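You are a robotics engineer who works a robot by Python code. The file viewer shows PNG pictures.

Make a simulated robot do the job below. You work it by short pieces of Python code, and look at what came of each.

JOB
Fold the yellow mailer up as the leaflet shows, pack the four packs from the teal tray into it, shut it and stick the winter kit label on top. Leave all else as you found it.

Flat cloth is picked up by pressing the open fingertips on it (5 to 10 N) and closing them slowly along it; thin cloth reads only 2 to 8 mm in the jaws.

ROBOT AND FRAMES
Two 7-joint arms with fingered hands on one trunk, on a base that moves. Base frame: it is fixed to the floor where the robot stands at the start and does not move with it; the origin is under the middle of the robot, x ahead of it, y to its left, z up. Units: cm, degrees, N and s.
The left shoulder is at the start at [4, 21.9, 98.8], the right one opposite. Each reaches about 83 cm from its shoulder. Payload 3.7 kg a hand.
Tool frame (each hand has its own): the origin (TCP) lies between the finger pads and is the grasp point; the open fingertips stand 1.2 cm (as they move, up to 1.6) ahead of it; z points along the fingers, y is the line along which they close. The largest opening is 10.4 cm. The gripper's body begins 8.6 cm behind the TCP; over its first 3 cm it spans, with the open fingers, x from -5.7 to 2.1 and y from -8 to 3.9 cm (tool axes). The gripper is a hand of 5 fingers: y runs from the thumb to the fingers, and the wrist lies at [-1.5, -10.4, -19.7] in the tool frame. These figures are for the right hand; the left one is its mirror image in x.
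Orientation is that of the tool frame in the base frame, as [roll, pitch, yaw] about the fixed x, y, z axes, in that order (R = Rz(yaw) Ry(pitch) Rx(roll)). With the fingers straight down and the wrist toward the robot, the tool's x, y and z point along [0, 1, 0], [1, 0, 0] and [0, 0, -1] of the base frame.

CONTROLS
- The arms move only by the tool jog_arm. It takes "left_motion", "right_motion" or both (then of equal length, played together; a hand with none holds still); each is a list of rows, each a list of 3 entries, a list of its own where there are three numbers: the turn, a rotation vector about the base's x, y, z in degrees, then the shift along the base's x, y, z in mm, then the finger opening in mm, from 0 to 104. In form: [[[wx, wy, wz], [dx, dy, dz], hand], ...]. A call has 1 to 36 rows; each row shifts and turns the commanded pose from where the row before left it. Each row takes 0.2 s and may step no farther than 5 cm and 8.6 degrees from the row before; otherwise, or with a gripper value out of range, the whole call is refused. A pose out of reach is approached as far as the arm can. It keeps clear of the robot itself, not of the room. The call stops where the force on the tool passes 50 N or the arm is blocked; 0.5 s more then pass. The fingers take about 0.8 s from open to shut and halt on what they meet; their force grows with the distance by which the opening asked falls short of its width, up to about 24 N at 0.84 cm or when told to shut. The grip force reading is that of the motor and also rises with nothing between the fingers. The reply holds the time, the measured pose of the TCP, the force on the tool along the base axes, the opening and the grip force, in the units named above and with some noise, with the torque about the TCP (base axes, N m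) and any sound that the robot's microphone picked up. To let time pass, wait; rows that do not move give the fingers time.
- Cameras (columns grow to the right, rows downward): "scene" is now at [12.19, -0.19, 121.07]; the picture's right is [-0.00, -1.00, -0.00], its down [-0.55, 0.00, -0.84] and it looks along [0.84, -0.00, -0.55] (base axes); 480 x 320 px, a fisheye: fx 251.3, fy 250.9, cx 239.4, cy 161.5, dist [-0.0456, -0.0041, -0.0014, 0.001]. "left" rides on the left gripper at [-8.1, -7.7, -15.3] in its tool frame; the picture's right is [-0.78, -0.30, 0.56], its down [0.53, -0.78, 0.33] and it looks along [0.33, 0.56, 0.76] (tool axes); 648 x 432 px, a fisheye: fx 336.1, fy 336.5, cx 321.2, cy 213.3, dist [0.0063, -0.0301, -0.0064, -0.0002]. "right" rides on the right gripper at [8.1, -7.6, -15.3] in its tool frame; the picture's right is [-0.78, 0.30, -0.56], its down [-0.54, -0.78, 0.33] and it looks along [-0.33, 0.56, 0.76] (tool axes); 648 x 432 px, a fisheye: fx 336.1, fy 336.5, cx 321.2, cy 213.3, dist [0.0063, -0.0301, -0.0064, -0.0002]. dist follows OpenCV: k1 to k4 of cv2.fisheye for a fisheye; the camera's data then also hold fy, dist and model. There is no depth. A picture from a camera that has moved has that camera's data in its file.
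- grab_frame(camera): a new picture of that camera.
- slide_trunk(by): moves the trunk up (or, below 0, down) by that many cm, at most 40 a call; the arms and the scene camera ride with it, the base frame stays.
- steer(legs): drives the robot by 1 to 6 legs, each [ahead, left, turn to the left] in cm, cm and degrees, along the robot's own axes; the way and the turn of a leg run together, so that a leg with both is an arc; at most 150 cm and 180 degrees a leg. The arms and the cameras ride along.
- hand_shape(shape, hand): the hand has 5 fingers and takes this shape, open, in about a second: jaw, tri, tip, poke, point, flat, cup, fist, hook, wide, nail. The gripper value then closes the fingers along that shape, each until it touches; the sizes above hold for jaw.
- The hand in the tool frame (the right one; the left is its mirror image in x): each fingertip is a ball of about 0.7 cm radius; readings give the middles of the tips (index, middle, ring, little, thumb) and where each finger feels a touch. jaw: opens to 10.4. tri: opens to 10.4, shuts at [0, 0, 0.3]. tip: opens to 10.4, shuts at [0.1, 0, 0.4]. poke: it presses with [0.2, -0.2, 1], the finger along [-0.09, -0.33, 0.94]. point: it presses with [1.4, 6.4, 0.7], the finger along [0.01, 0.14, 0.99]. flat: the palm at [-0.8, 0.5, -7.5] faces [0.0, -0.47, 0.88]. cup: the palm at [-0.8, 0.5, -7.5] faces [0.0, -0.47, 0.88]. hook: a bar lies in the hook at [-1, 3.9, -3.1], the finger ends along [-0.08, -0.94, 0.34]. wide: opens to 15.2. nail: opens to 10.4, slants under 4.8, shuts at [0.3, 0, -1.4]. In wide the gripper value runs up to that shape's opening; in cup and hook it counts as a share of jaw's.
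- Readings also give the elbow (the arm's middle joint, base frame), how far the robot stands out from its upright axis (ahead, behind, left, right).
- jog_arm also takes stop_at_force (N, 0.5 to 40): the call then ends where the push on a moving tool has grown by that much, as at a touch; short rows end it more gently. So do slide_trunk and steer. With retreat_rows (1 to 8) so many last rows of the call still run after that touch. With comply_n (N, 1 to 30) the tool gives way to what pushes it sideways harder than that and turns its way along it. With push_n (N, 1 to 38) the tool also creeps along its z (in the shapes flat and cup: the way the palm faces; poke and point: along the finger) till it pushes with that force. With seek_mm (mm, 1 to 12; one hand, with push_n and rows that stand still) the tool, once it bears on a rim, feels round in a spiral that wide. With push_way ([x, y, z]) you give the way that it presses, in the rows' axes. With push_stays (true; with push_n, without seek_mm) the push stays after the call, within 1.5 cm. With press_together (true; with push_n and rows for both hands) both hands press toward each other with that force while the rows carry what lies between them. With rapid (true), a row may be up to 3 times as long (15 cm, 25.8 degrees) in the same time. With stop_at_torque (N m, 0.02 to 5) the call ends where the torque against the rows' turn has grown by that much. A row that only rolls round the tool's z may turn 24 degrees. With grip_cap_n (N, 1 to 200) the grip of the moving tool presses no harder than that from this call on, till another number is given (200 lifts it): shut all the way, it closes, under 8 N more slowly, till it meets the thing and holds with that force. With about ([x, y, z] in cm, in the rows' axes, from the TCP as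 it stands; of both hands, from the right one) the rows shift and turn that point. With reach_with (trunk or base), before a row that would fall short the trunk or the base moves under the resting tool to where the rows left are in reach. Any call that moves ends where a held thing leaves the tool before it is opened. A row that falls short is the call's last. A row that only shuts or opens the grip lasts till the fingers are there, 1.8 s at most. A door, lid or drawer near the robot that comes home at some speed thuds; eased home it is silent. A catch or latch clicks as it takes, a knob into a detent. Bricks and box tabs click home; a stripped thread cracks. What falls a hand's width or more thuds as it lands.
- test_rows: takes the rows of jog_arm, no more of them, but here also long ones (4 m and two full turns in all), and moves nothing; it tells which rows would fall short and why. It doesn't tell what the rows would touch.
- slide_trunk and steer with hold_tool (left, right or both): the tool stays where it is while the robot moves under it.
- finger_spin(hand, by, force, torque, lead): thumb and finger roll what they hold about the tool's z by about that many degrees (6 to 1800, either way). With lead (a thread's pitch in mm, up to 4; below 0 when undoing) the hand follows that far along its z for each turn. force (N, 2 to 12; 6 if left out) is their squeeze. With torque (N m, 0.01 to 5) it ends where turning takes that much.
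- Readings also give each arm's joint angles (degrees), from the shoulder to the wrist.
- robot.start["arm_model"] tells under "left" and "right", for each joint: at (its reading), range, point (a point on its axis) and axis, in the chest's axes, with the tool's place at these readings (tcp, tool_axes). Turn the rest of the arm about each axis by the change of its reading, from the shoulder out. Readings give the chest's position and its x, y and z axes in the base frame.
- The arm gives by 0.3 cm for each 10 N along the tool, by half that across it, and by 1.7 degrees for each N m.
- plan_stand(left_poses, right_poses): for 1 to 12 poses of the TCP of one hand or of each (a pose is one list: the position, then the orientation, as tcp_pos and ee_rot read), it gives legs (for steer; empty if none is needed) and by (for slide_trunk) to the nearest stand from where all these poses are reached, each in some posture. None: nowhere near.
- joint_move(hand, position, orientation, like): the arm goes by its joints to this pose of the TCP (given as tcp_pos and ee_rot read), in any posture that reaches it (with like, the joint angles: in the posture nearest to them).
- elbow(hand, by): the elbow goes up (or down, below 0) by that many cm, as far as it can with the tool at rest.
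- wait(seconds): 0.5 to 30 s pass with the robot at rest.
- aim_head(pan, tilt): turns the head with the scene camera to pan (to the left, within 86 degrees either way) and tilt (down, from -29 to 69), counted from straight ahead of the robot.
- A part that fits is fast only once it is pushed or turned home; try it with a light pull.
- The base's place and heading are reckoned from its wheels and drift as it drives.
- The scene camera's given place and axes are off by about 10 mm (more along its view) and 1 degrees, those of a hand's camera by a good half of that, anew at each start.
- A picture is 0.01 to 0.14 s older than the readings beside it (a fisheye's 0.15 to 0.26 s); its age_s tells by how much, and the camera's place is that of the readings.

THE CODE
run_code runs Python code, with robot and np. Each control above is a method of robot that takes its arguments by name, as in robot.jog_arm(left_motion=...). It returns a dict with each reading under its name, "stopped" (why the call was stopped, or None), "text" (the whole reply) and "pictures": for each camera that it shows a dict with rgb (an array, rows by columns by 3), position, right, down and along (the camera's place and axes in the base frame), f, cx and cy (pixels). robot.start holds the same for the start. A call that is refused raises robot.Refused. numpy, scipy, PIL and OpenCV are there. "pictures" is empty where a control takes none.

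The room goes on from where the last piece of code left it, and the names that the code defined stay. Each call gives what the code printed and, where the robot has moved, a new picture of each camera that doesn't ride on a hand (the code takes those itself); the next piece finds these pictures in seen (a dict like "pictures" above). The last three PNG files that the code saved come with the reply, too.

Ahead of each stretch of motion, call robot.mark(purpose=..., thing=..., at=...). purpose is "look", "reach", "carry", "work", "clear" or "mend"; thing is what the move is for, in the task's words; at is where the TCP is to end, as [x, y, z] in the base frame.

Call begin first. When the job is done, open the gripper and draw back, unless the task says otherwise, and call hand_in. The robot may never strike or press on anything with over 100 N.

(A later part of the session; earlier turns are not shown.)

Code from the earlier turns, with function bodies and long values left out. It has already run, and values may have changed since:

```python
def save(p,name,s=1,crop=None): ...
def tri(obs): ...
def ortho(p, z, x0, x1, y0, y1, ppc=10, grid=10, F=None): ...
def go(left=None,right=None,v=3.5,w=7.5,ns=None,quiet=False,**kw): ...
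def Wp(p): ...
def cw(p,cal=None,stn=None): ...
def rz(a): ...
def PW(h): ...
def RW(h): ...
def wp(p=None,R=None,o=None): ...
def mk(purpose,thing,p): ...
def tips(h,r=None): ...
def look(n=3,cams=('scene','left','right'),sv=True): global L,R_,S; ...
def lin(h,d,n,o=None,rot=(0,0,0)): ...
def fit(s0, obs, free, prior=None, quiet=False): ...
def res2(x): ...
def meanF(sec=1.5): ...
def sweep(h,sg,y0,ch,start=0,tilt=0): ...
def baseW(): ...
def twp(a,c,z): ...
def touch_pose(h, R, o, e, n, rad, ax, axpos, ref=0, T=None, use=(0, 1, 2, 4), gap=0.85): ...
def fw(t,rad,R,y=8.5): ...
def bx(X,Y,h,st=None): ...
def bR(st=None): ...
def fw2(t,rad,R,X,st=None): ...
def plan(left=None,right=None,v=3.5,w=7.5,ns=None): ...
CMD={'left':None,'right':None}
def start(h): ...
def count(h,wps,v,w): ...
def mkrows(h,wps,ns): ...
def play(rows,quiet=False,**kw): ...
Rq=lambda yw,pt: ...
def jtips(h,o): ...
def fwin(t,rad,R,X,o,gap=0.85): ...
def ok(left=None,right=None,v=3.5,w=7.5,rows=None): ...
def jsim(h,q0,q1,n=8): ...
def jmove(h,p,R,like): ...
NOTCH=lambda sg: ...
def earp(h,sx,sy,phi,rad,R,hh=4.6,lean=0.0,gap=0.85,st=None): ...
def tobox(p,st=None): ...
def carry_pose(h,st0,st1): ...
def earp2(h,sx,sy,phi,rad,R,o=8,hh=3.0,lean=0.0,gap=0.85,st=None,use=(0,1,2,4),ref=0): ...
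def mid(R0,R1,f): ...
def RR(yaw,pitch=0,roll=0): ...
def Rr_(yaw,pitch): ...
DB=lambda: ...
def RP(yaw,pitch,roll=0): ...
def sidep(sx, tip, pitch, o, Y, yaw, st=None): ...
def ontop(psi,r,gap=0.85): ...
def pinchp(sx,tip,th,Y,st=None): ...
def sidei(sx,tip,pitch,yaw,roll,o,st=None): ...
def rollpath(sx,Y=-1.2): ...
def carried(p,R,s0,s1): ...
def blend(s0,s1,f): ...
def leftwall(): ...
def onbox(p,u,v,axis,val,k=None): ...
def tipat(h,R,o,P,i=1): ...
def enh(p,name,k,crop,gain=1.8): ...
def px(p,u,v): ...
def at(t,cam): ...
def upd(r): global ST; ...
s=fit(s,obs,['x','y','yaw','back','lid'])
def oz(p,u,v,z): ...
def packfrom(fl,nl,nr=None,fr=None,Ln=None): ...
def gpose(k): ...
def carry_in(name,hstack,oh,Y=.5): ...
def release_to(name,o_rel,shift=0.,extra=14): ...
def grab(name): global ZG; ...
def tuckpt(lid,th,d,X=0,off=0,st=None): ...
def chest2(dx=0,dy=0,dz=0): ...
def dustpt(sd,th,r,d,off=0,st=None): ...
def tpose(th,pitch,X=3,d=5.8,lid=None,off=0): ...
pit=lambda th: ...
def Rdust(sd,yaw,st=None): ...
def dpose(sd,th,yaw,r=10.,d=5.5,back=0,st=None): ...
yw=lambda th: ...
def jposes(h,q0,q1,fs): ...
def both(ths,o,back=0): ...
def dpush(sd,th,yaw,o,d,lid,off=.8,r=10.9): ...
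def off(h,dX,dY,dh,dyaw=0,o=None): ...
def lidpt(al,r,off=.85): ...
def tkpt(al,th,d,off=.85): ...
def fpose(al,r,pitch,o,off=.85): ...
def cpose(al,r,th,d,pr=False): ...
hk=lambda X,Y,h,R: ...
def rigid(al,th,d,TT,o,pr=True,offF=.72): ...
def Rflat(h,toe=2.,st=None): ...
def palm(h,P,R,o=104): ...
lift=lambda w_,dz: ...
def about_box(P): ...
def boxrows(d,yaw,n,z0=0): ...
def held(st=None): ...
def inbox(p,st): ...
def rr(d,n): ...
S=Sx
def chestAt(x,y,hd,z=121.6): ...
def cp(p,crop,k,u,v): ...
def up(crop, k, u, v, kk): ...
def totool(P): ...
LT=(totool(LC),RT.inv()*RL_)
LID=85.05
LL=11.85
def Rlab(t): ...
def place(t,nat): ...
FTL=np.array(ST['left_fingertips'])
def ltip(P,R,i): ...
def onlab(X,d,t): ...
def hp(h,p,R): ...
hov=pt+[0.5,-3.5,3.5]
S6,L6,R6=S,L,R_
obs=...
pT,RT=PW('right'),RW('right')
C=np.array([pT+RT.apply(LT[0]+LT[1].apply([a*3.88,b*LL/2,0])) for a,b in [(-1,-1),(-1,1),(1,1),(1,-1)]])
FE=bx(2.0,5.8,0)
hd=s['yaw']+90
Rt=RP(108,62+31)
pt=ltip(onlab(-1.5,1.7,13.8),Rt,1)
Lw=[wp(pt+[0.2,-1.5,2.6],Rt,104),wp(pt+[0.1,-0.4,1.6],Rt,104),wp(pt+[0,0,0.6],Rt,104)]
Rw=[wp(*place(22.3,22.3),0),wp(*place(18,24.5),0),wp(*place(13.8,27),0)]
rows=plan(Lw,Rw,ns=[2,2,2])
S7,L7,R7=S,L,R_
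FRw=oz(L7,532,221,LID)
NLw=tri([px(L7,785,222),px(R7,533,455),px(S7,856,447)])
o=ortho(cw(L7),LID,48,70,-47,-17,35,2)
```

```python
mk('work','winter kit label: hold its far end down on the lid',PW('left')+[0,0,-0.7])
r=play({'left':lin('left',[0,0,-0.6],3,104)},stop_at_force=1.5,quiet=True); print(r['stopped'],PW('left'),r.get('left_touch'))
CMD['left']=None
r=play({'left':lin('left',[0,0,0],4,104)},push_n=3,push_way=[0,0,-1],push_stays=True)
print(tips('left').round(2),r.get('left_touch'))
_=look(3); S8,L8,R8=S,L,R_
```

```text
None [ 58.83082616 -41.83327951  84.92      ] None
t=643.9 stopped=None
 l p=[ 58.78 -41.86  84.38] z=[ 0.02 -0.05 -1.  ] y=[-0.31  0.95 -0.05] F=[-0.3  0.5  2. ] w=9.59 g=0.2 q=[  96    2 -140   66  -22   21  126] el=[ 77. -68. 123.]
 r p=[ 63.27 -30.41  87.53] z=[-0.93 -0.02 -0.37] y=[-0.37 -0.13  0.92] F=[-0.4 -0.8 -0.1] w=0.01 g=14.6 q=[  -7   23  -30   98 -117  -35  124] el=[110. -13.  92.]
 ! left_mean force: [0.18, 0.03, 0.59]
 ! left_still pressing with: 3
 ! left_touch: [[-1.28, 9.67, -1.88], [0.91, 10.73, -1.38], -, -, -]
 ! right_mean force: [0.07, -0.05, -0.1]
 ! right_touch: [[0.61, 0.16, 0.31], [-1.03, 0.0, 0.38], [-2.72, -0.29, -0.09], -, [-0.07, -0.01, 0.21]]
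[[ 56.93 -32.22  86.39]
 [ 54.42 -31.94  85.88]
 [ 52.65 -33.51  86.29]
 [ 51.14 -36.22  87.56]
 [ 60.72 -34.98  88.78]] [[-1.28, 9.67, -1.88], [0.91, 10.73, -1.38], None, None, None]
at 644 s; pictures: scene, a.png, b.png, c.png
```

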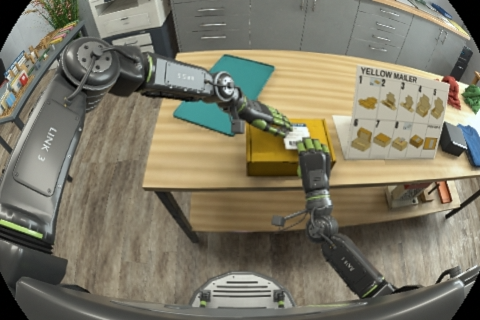

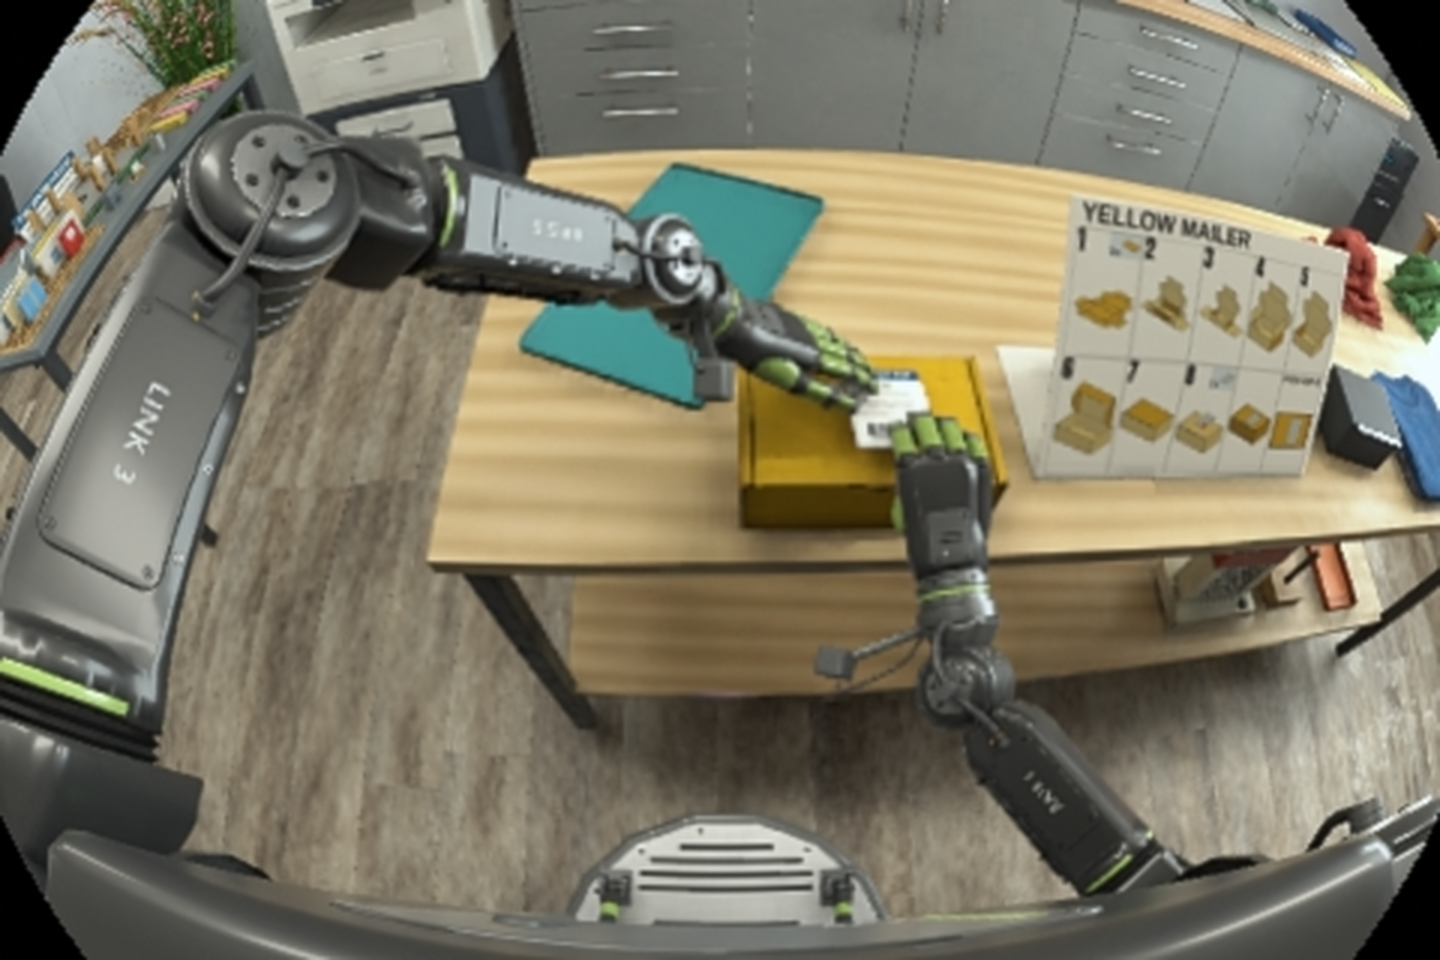

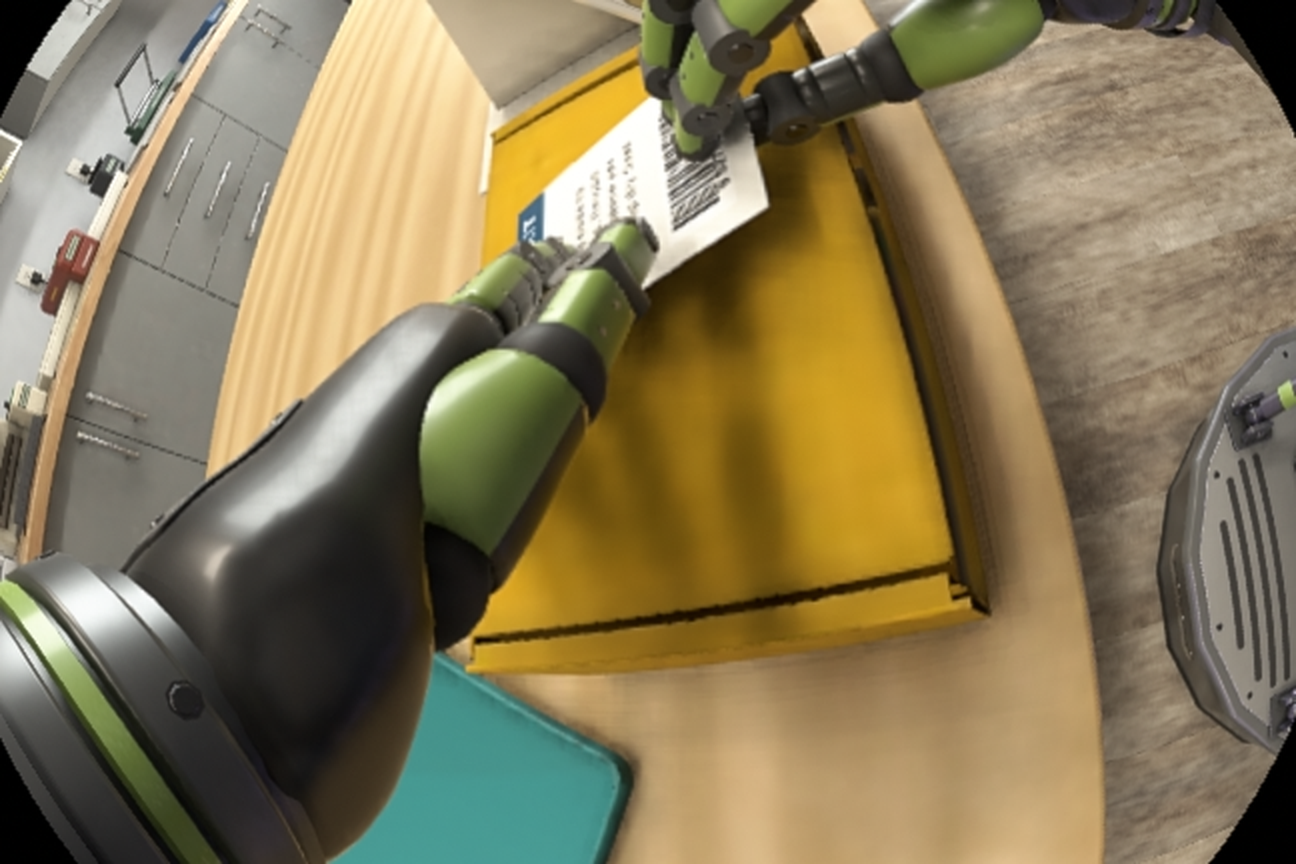

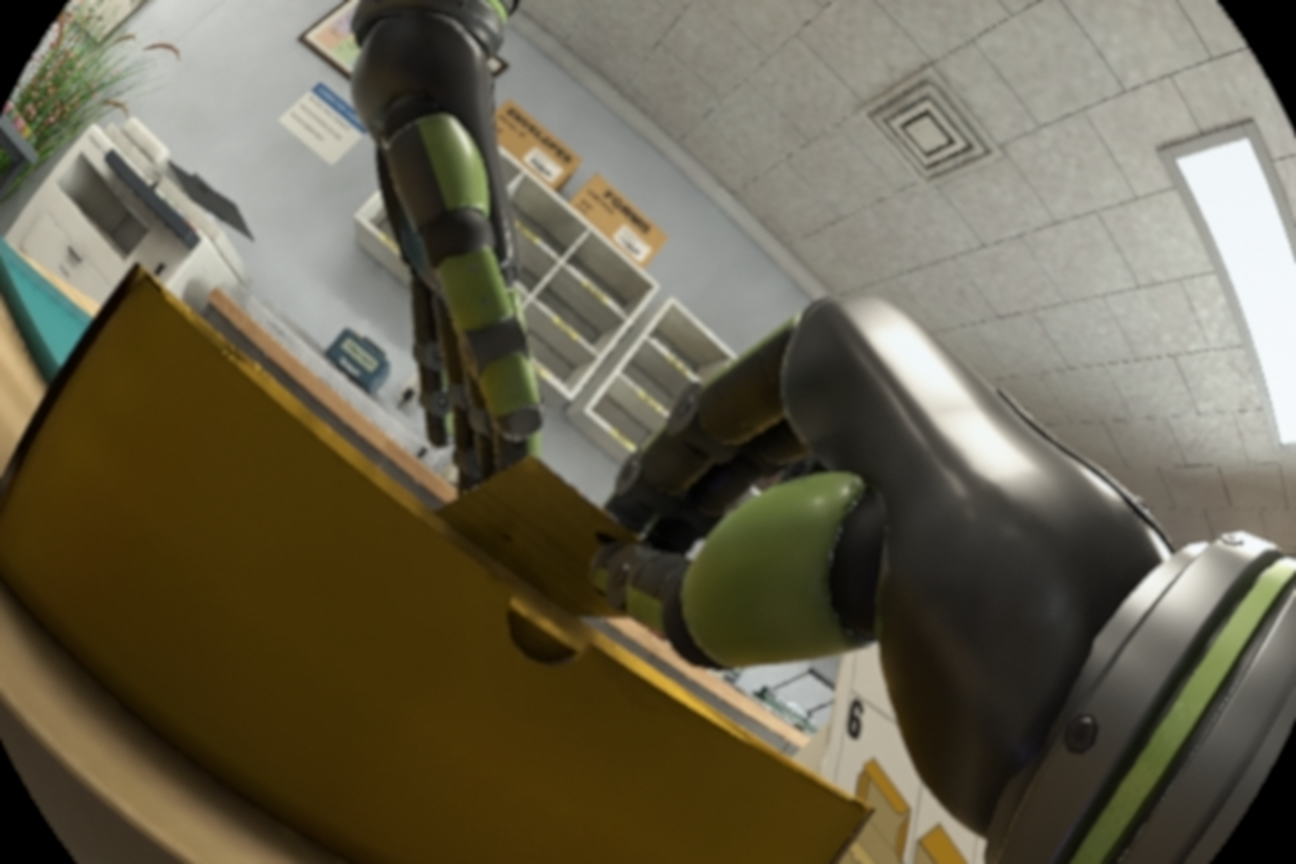

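```python
mk('clear','winter kit label: let go of its near end',PW('right')+[4.2,0,0.4])
CMD['right']=None
rows=lin('right',[0,0,0.15],1,8)+lin('right',[0.1,0,0.1],1,11)+lin('right',[1.5,0,0.0],3,11)+lin('right',[2.6,0,0.15],3,12)
r=play({'right':rows})
print(r.get('right_touch'),r.get('left_touch')); print(tips('left').round(2))
_=look(4); S9,L9,R9=S,L,R_
```

```text
t=646.2 stopped=None
 l p=[ 58.72 -41.81  84.12] z=[ 0.02 -0.05 -1.  ] y=[-0.31  0.95 -0.05] F=[ 0.9 -0.6  3. ] w=9.59 g=0.1 q=[  95    2 -140   65  -22   21  126] el=[ 77. -68. 123.]
 r p=[ 67.41 -30.22  87.99] z=[-0.93 -0.02 -0.37] y=[-0.37 -0.13  0.92] F=[-0.2  0.8 -0.1] w=1.11 g=0.1 q=[ -13   25  -31  105 -117  -38  123] el=[114. -11.  93.]
 ! left_still pressing with: 3
 ! left_touch: [-, [0.97, 10.72, -1.41], -, -, -]
None [None, [0.97, 10.72, -1.41], None, None, None]
[[ 56.88 -32.17  86.13]
 [ 54.46 -31.95  85.55]
 [ 52.59 -33.46  86.03]
 [ 51.09 -36.17  87.31]
 [ 60.67 -34.93  88.51]]
at 646 s; pictures: scene, a.png, b.png, c.png
```

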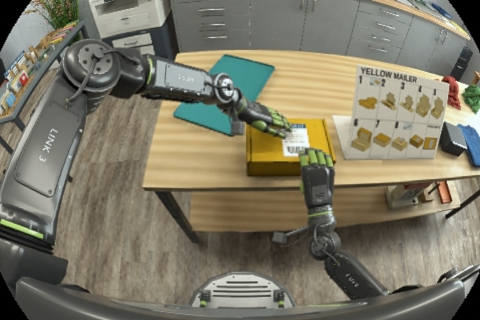

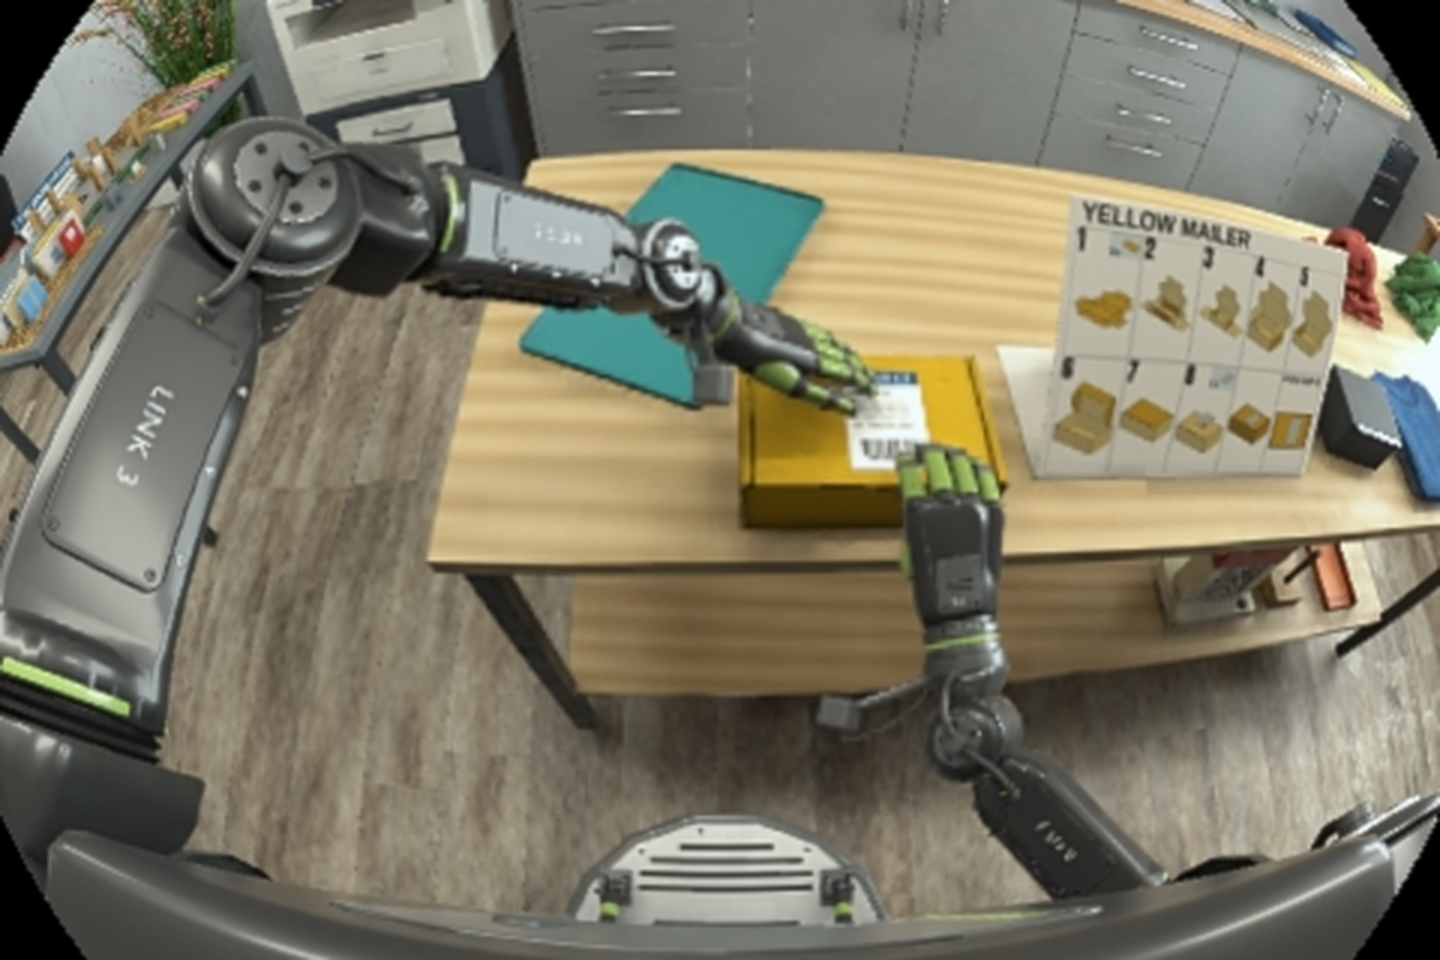

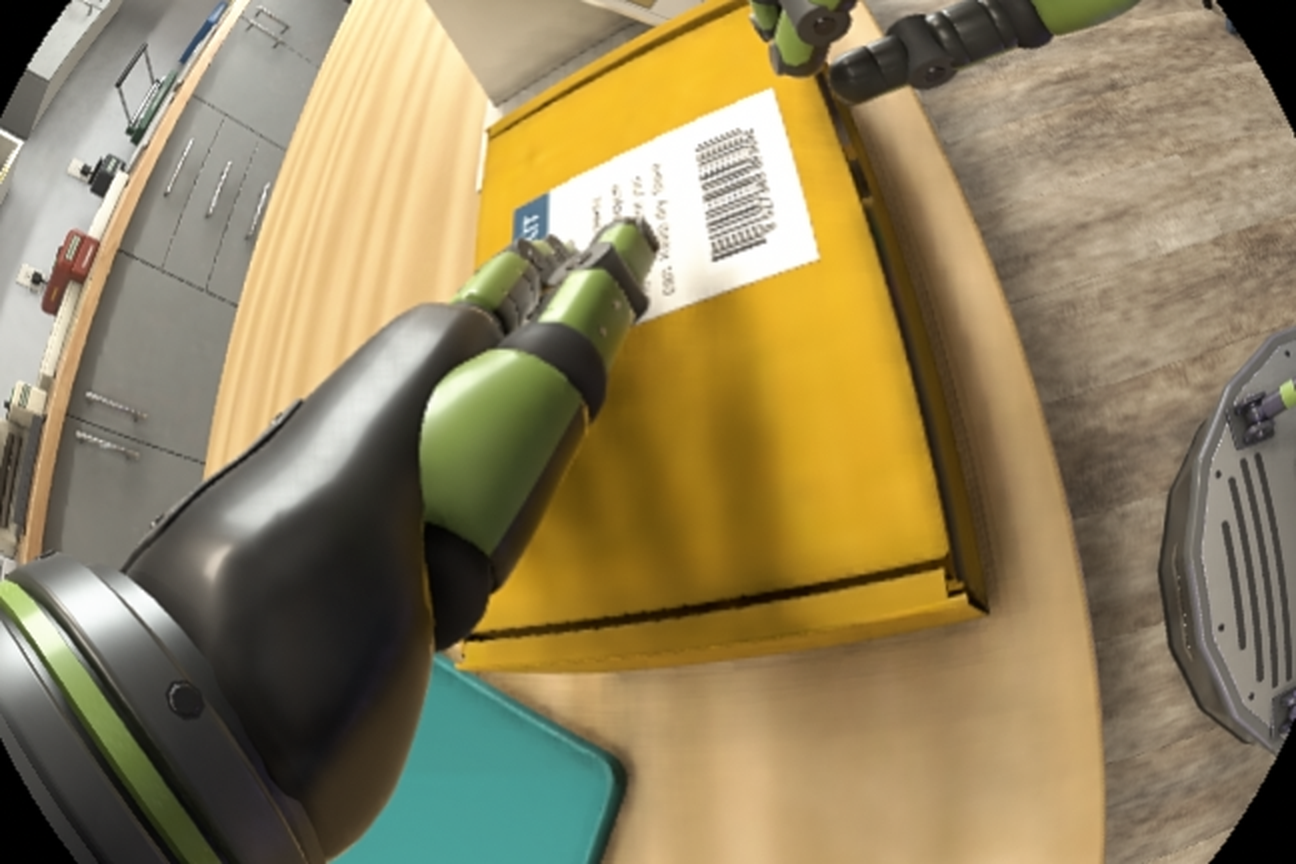

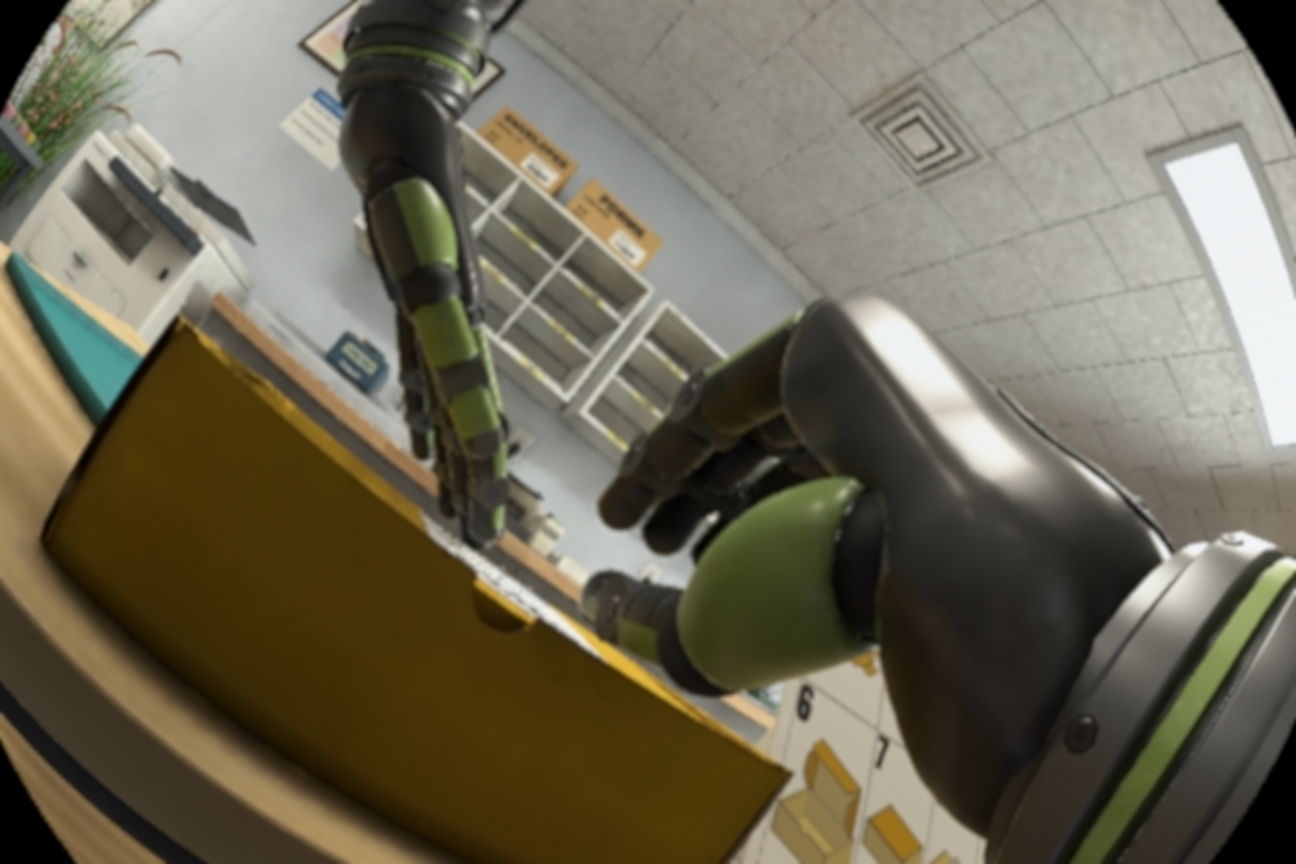

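```python
Rh=RP(180,48); tipH=np.array([63.8,-24.4,LID+0.7]); ph=tipat('right',Rh,45,tipH,0); print(ph)
mk('reach','yellow mailer: steady it while the label is smoothed',ph)
wps=[wp(np.array([67.3,-26.3,87.4]),RP(180,38),35),wp(ph+[0.1,0,0.5],Rh,45)]
if ok(right=wps):
    r=go(right=wps,ns=[3,3]); print(tips('right').round(2))
    CMD['right']=None
    mk('work','yellow mailer: hold it down',ph)
    r=play({'right':lin('right',[0,0,0],7,45)},push_n=9,push_way=[0,0,-1],push_stays=True)
    print(tips('right').round(2)); print(tips('left').round(2))
_=look(3); S10,L10,R10=S,L,R_
```

```text
[ 66.25992948 -23.8         84.07332264]
t=648.1 stopped=None
 l p=[ 58.8  -41.69  83.96] z=[ 0.02 -0.05 -1.  ] y=[-0.31  0.95 -0.05] F=[-0.7  1.9  1.8] w=9.59 g=0.0 q=[  94    2 -140   65  -22   21  126] el=[ 77. -68. 123.]
 r p=[ 66.42 -23.87  84.46] z=[-0.67  0.   -0.74] y=[-0.74 -0.    0.67] F=[-0.  -0.2  0.3] w=4.4 g=0.1 q=[-15  28 -19 115 -46 -29  68] el=[114. -10.  94.]
 ! left_still pressing with: 3
 ! left_touch: [-, [1.08, 10.77, -1.56], -, -, -]
[[ 64.01 -24.42  86.13]
 [ 63.9  -22.77  86.17]
 [ 64.2  -21.08  86.5 ]
 [ 64.84 -19.53  87.48]
 [ 68.48 -23.89  82.29]]
t=650.0 stopped=None
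 l p=[ 58.7  -41.76  84.05] z=[ 0.01 -0.04 -1.  ] y=[-0.31  0.95 -0.04] F=[ 0.2 -0.2  4.5] w=9.59 g=0.0 q=[  94    2 -139   65  -22   21  126] el=[ 76. -68. 123.]
 r p=[ 66.44 -23.89  83.42] z=[-0.68  0.01 -0.73] y=[-0.73 -0.01  0.68] F=[2.1 3.2 9.4] w=4.55 g=0.0 q=[-16  25 -17 113 -50 -26  70] el=[115. -11.  93.]
 ! left_mean force: [0.54, -0.57, 2.85]
 ! left_still pressing with: 3
 ! left_touch: [-, [1.05, 10.59, -1.4], -, -, -]
 ! right_mean force: [-0.83, -1.36, 5.15]
 ! right_still pressing with: 9
 ! right_touch: [[0.71, 2.52, 0.86], [-1.02, 2.95, 1.19], [-3.04, 2.94, 0.76], -, -]
[[ 64.03 -24.46  85.1 ]
 [ 63.86 -22.8   85.24]
 [ 64.17 -21.17  85.63]
 [ 64.92 -19.56  86.49]
 [ 68.46 -23.89  81.22]]
[[ 56.84 -32.14  86.14]
 [ 54.43 -31.96  85.35]
 [ 52.56 -33.44  86.05]
 [ 51.07 -36.16  87.31]
 [ 60.65 -34.91  88.49]]
at 650 s; pictures: scene, a.png, b.png, c.png
```

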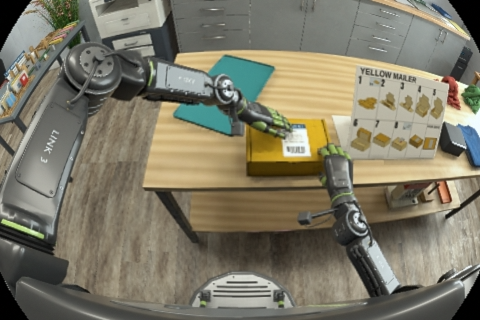

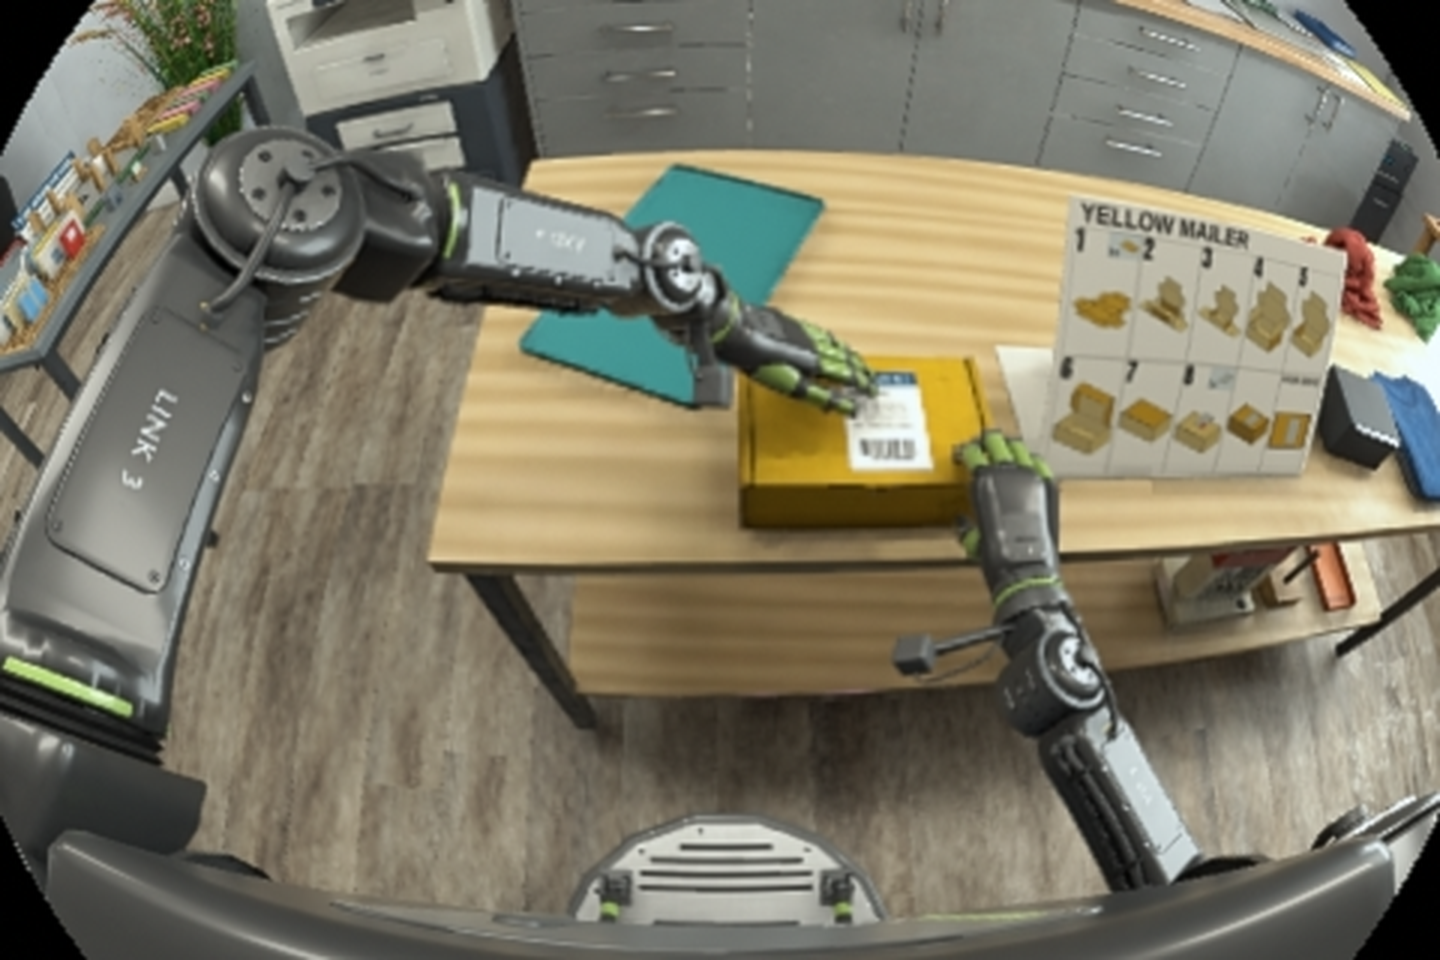

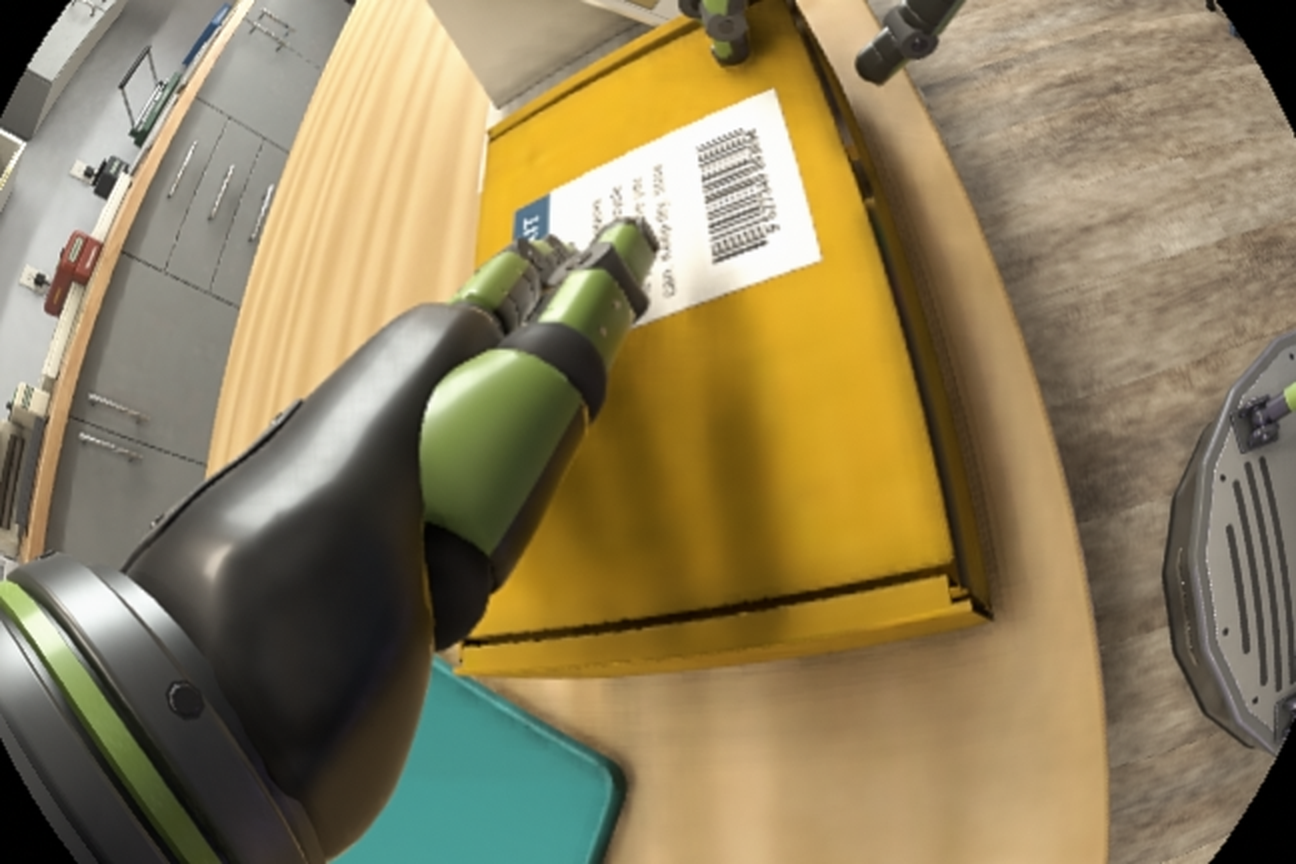

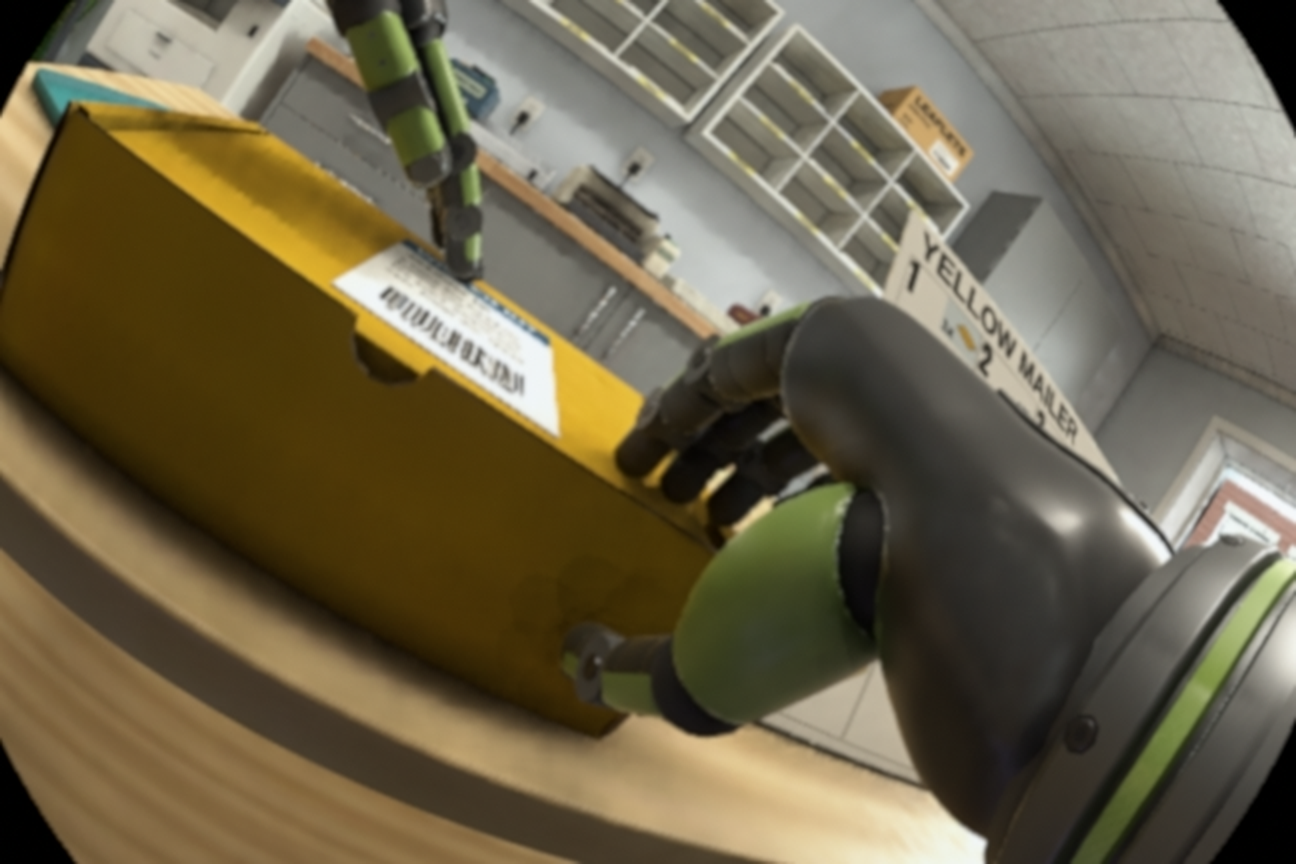

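```python
zt=tips('left')[1][2]
def lw(X,d,phi,yaw=108,z=None):
    R=RP(yaw,62+phi); P=np.array([53.1+d,-30.45+X,zt if z is None else z]); return wp(P-R.apply(FTL[1]),R,104)
CMD['left']=None
print(ok(left=[lw(2.4,3.0,17),lw(-2.2,8.2,17),lw(2.4,8.2,17)]))
mk('work','winter kit label: press and smooth it onto the lid',Wp(lw(2.4,8.2,17)[0]))
rows={'left':lin('left',[0,0,0],6,104)+plan(left=[lw(-1.3,2.8,22),lw(2.4,3.0,17)],ns=[3,5])['left']}
r=play(rows,push_n=8,push_way=[0,0,-1],push_stays=True)
print(tips('left').round(2)); print(tips('right').round(2))
_=look(3); S11,L11,R11=S,L,R_
```

```text
True
t=653.3 stopped=None
 l p=[ 60.37 -37.22  81.54] z=[-0.06  0.19 -0.98] y=[-0.31  0.93  0.2 ] F=[-0.3 -1.2  3.7] w=9.59 g=0.0 q=[  82    8 -126   67  -24   11  114] el=[ 77. -70. 116.]
 r p=[ 66.32 -23.8   83.61] z=[-0.68  0.01 -0.73] y=[-0.73 -0.01  0.68] F=[ 0.4  2.1 10. ] w=4.46 g=0.0 q=[-16  25 -17 113 -50 -26  70] el=[114. -11.  94.]
 ! left_still pressing with: 8
 ! left_touch: [-, [0.92, 10.43, -1.35], -, -, -]
 ! right_still pressing with: 9
 ! right_touch: [[0.76, 2.59, 0.93], [-1.0, 2.91, 1.15], [-3.06, 2.86, 0.83], -, -]
[[ 58.7  -28.34  85.86]
 [ 56.33 -28.13  85.48]
 [ 54.42 -29.64  85.79]
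 [ 53.01 -32.59  86.51]
 [ 62.67 -31.51  87.25]]
[[ 63.83 -24.43  85.37]
 [ 63.92 -22.75  85.33]
 [ 64.08 -21.06  85.71]
 [ 64.82 -19.47  86.68]
 [ 68.34 -23.81  81.4 ]]
at 653 s; pictures: scene, a.png, b.png, c.png
```

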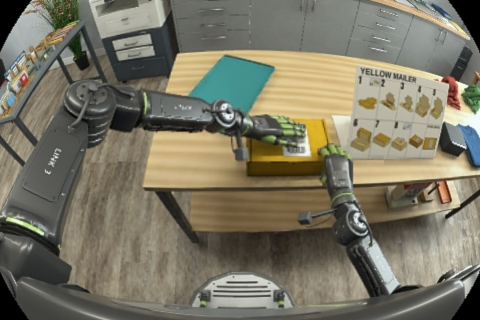

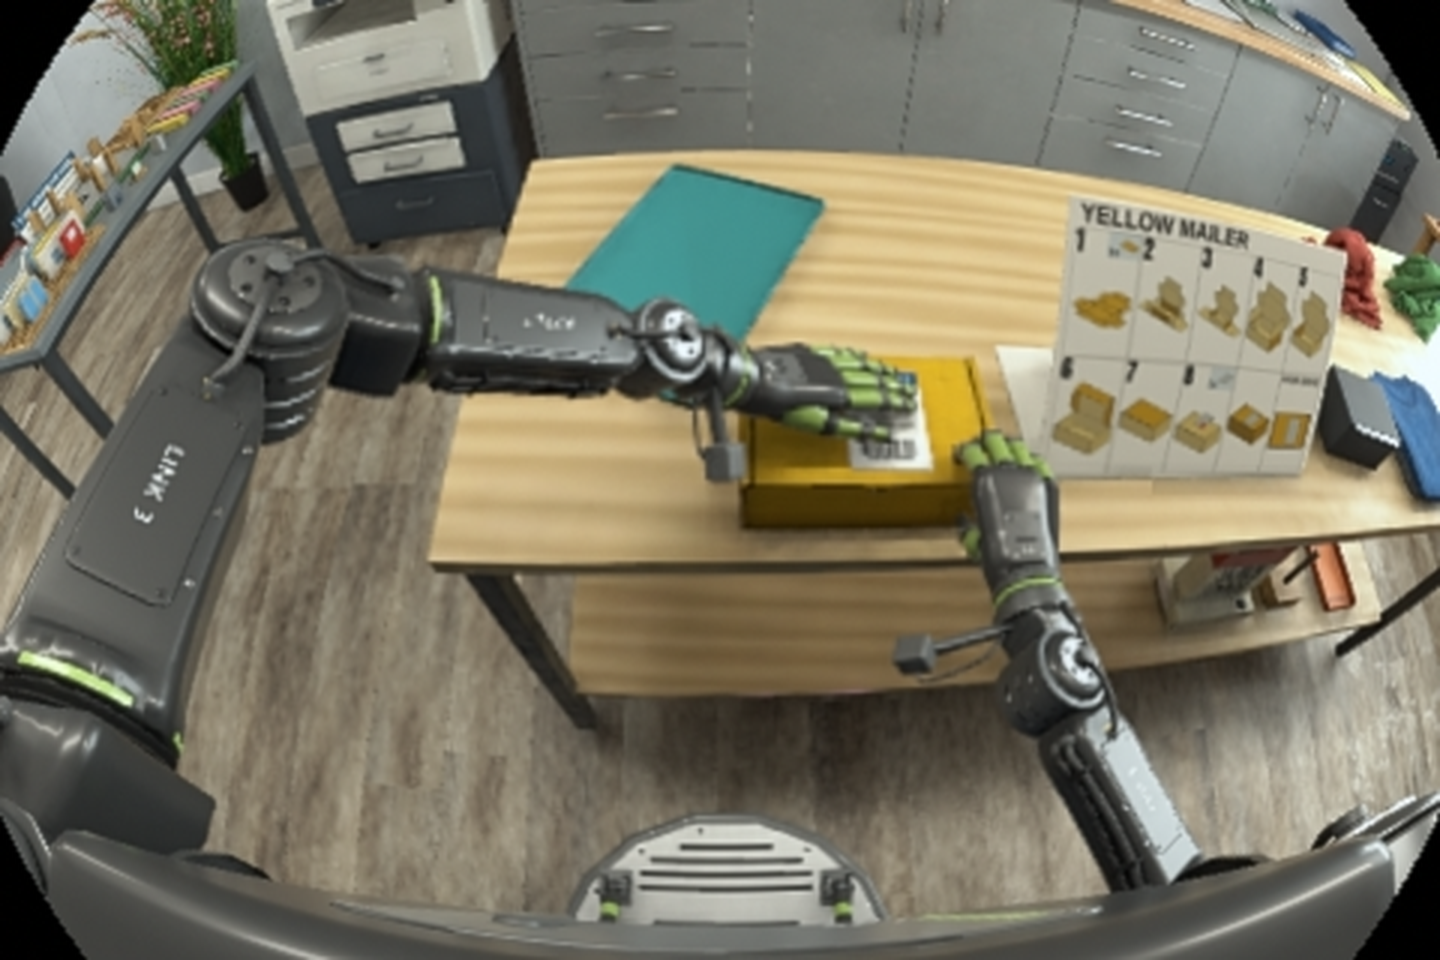

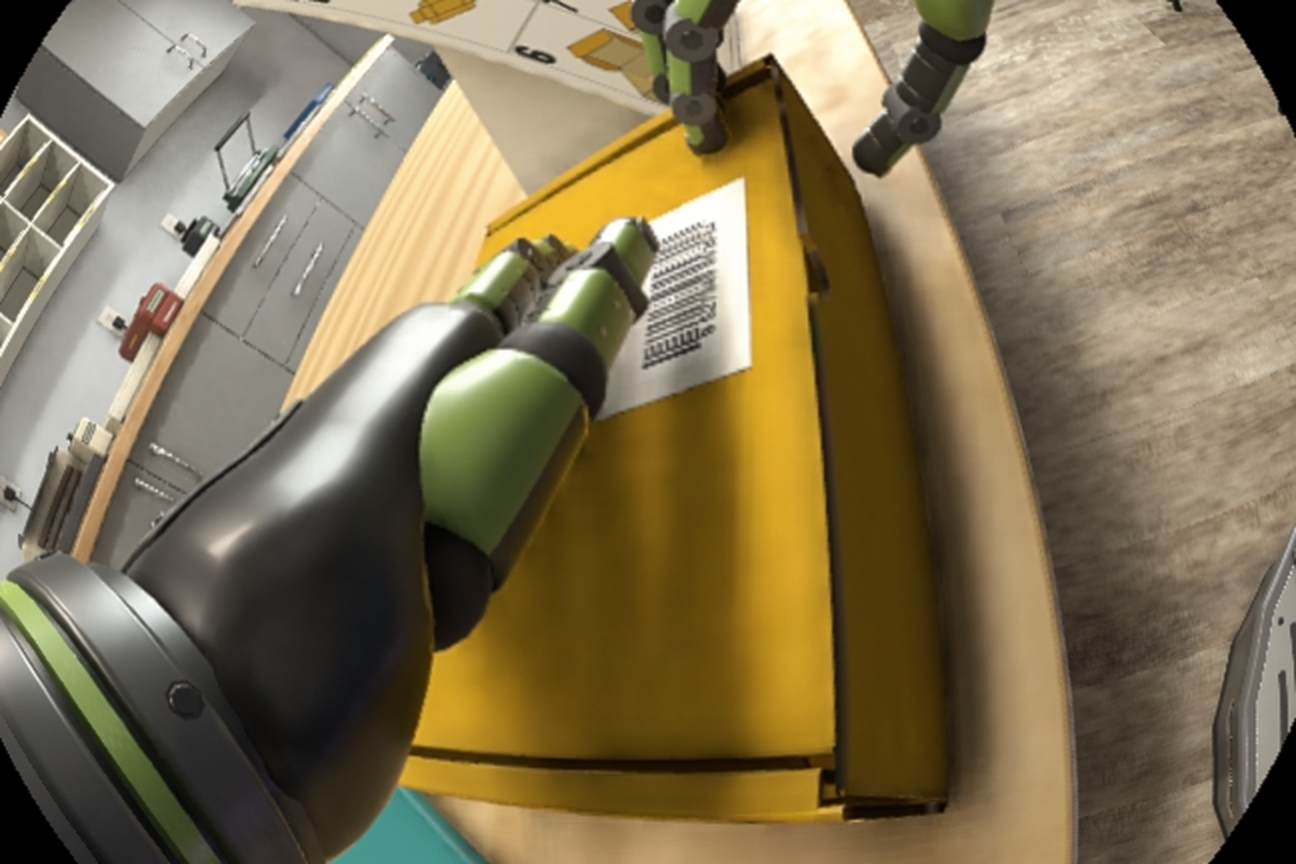

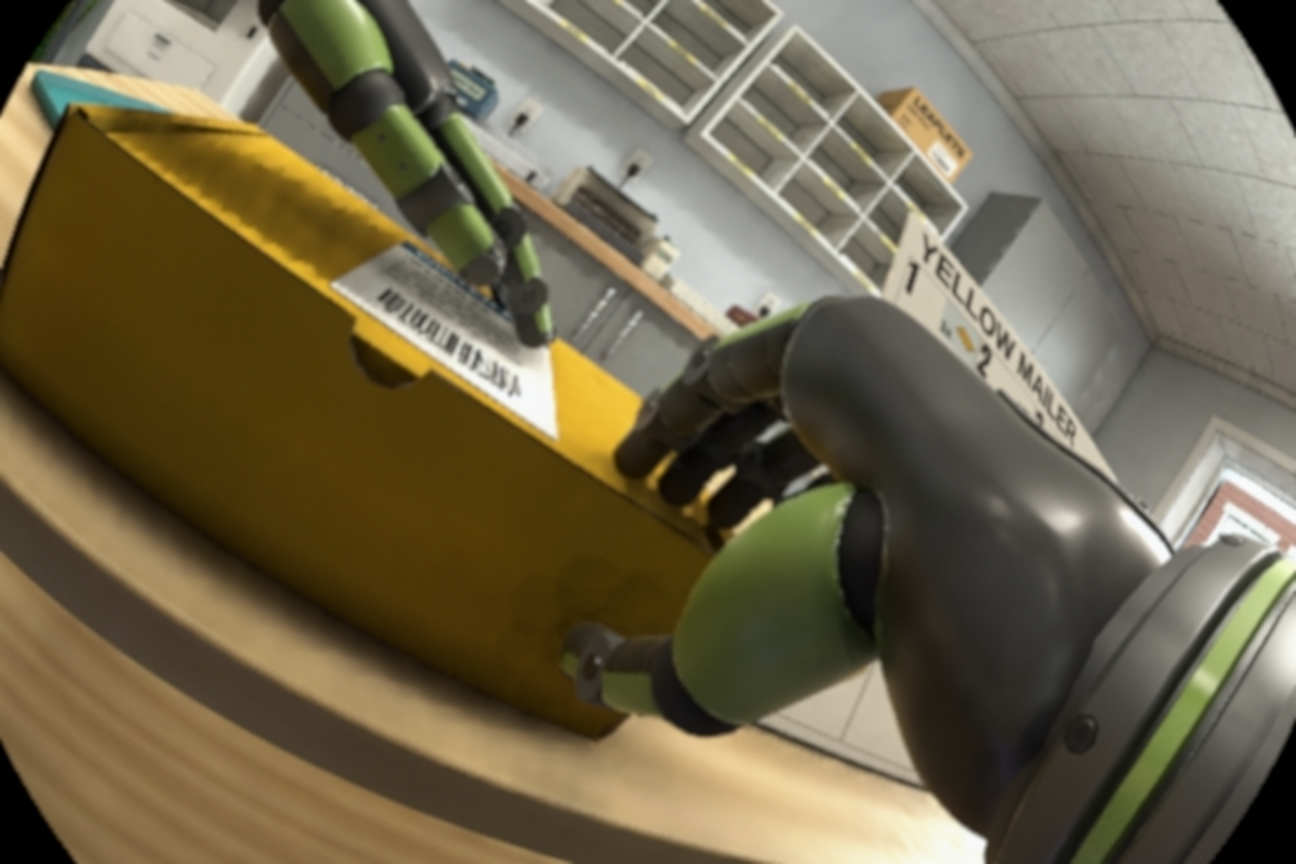

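```python
CMD['left']=None
zt=(PW('left')+RW('left').apply(FTL[1]))[2]
wps=[lw(2.4,3.0,16),lw(0,5.7,15),lw(-2.1,8.2,15),lw(-2.1,8.6,15),lw(2.3,8.6,15),lw(2.3,8.6,15)]
rows=plan(left=wps,ns=[2,5,5,1,6,2])
if ok(rows=rows):
    r=play(rows,push_n=8,push_way=[0,0,-1],push_stays=True)
print(tips('left').round(2)); print(tips('right').round(2))
_=look(3); S12,L12,R12=S,L,R_
```

```text
t=658.0 stopped=None
 l p=[ 65.86 -37.21  80.87] z=[-0.08  0.23 -0.97] y=[-0.3   0.92  0.24] F=[ 0.9 -3.3  7.9] w=9.59 g=0.1 q=[  82   12 -128   81  -23   -1  111] el=[ 78. -73. 116.]
 r p=[ 66.3  -23.82  83.62] z=[-0.68  0.   -0.73] y=[-0.73 -0.01  0.68] F=[-1.1  2.6  8.8] w=4.49 g=0.1 q=[-16  26 -17 112 -50 -26  70] el=[114. -11.  93.]
 ! left_mean force: [-1.93, 2.57, 8.42]
 ! left_still pressing with: 8
 ! left_touch: [-, [0.98, 10.46, -1.53], -, -, -]
 ! right_mean force: [1.68, -1.23, 9.35]
 ! right_still pressing with: 9
 ! right_touch: [-, [-1.13, 2.88, 1.17], -, -, -]
[[ 64.3  -28.5   85.57]
 [ 61.82 -28.11  85.2 ]
 [ 60.02 -29.77  85.52]
 [ 58.6  -32.75  86.14]
 [ 68.27 -31.75  86.77]]
[[ 63.79 -24.41  85.4 ]
 [ 63.89 -22.78  85.34]
 [ 64.04 -21.08  85.72]
 [ 64.78 -19.49  86.69]
 [ 68.31 -23.82  81.41]]
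at 658 s; pictures: scene, a.png, b.png, c.png
```

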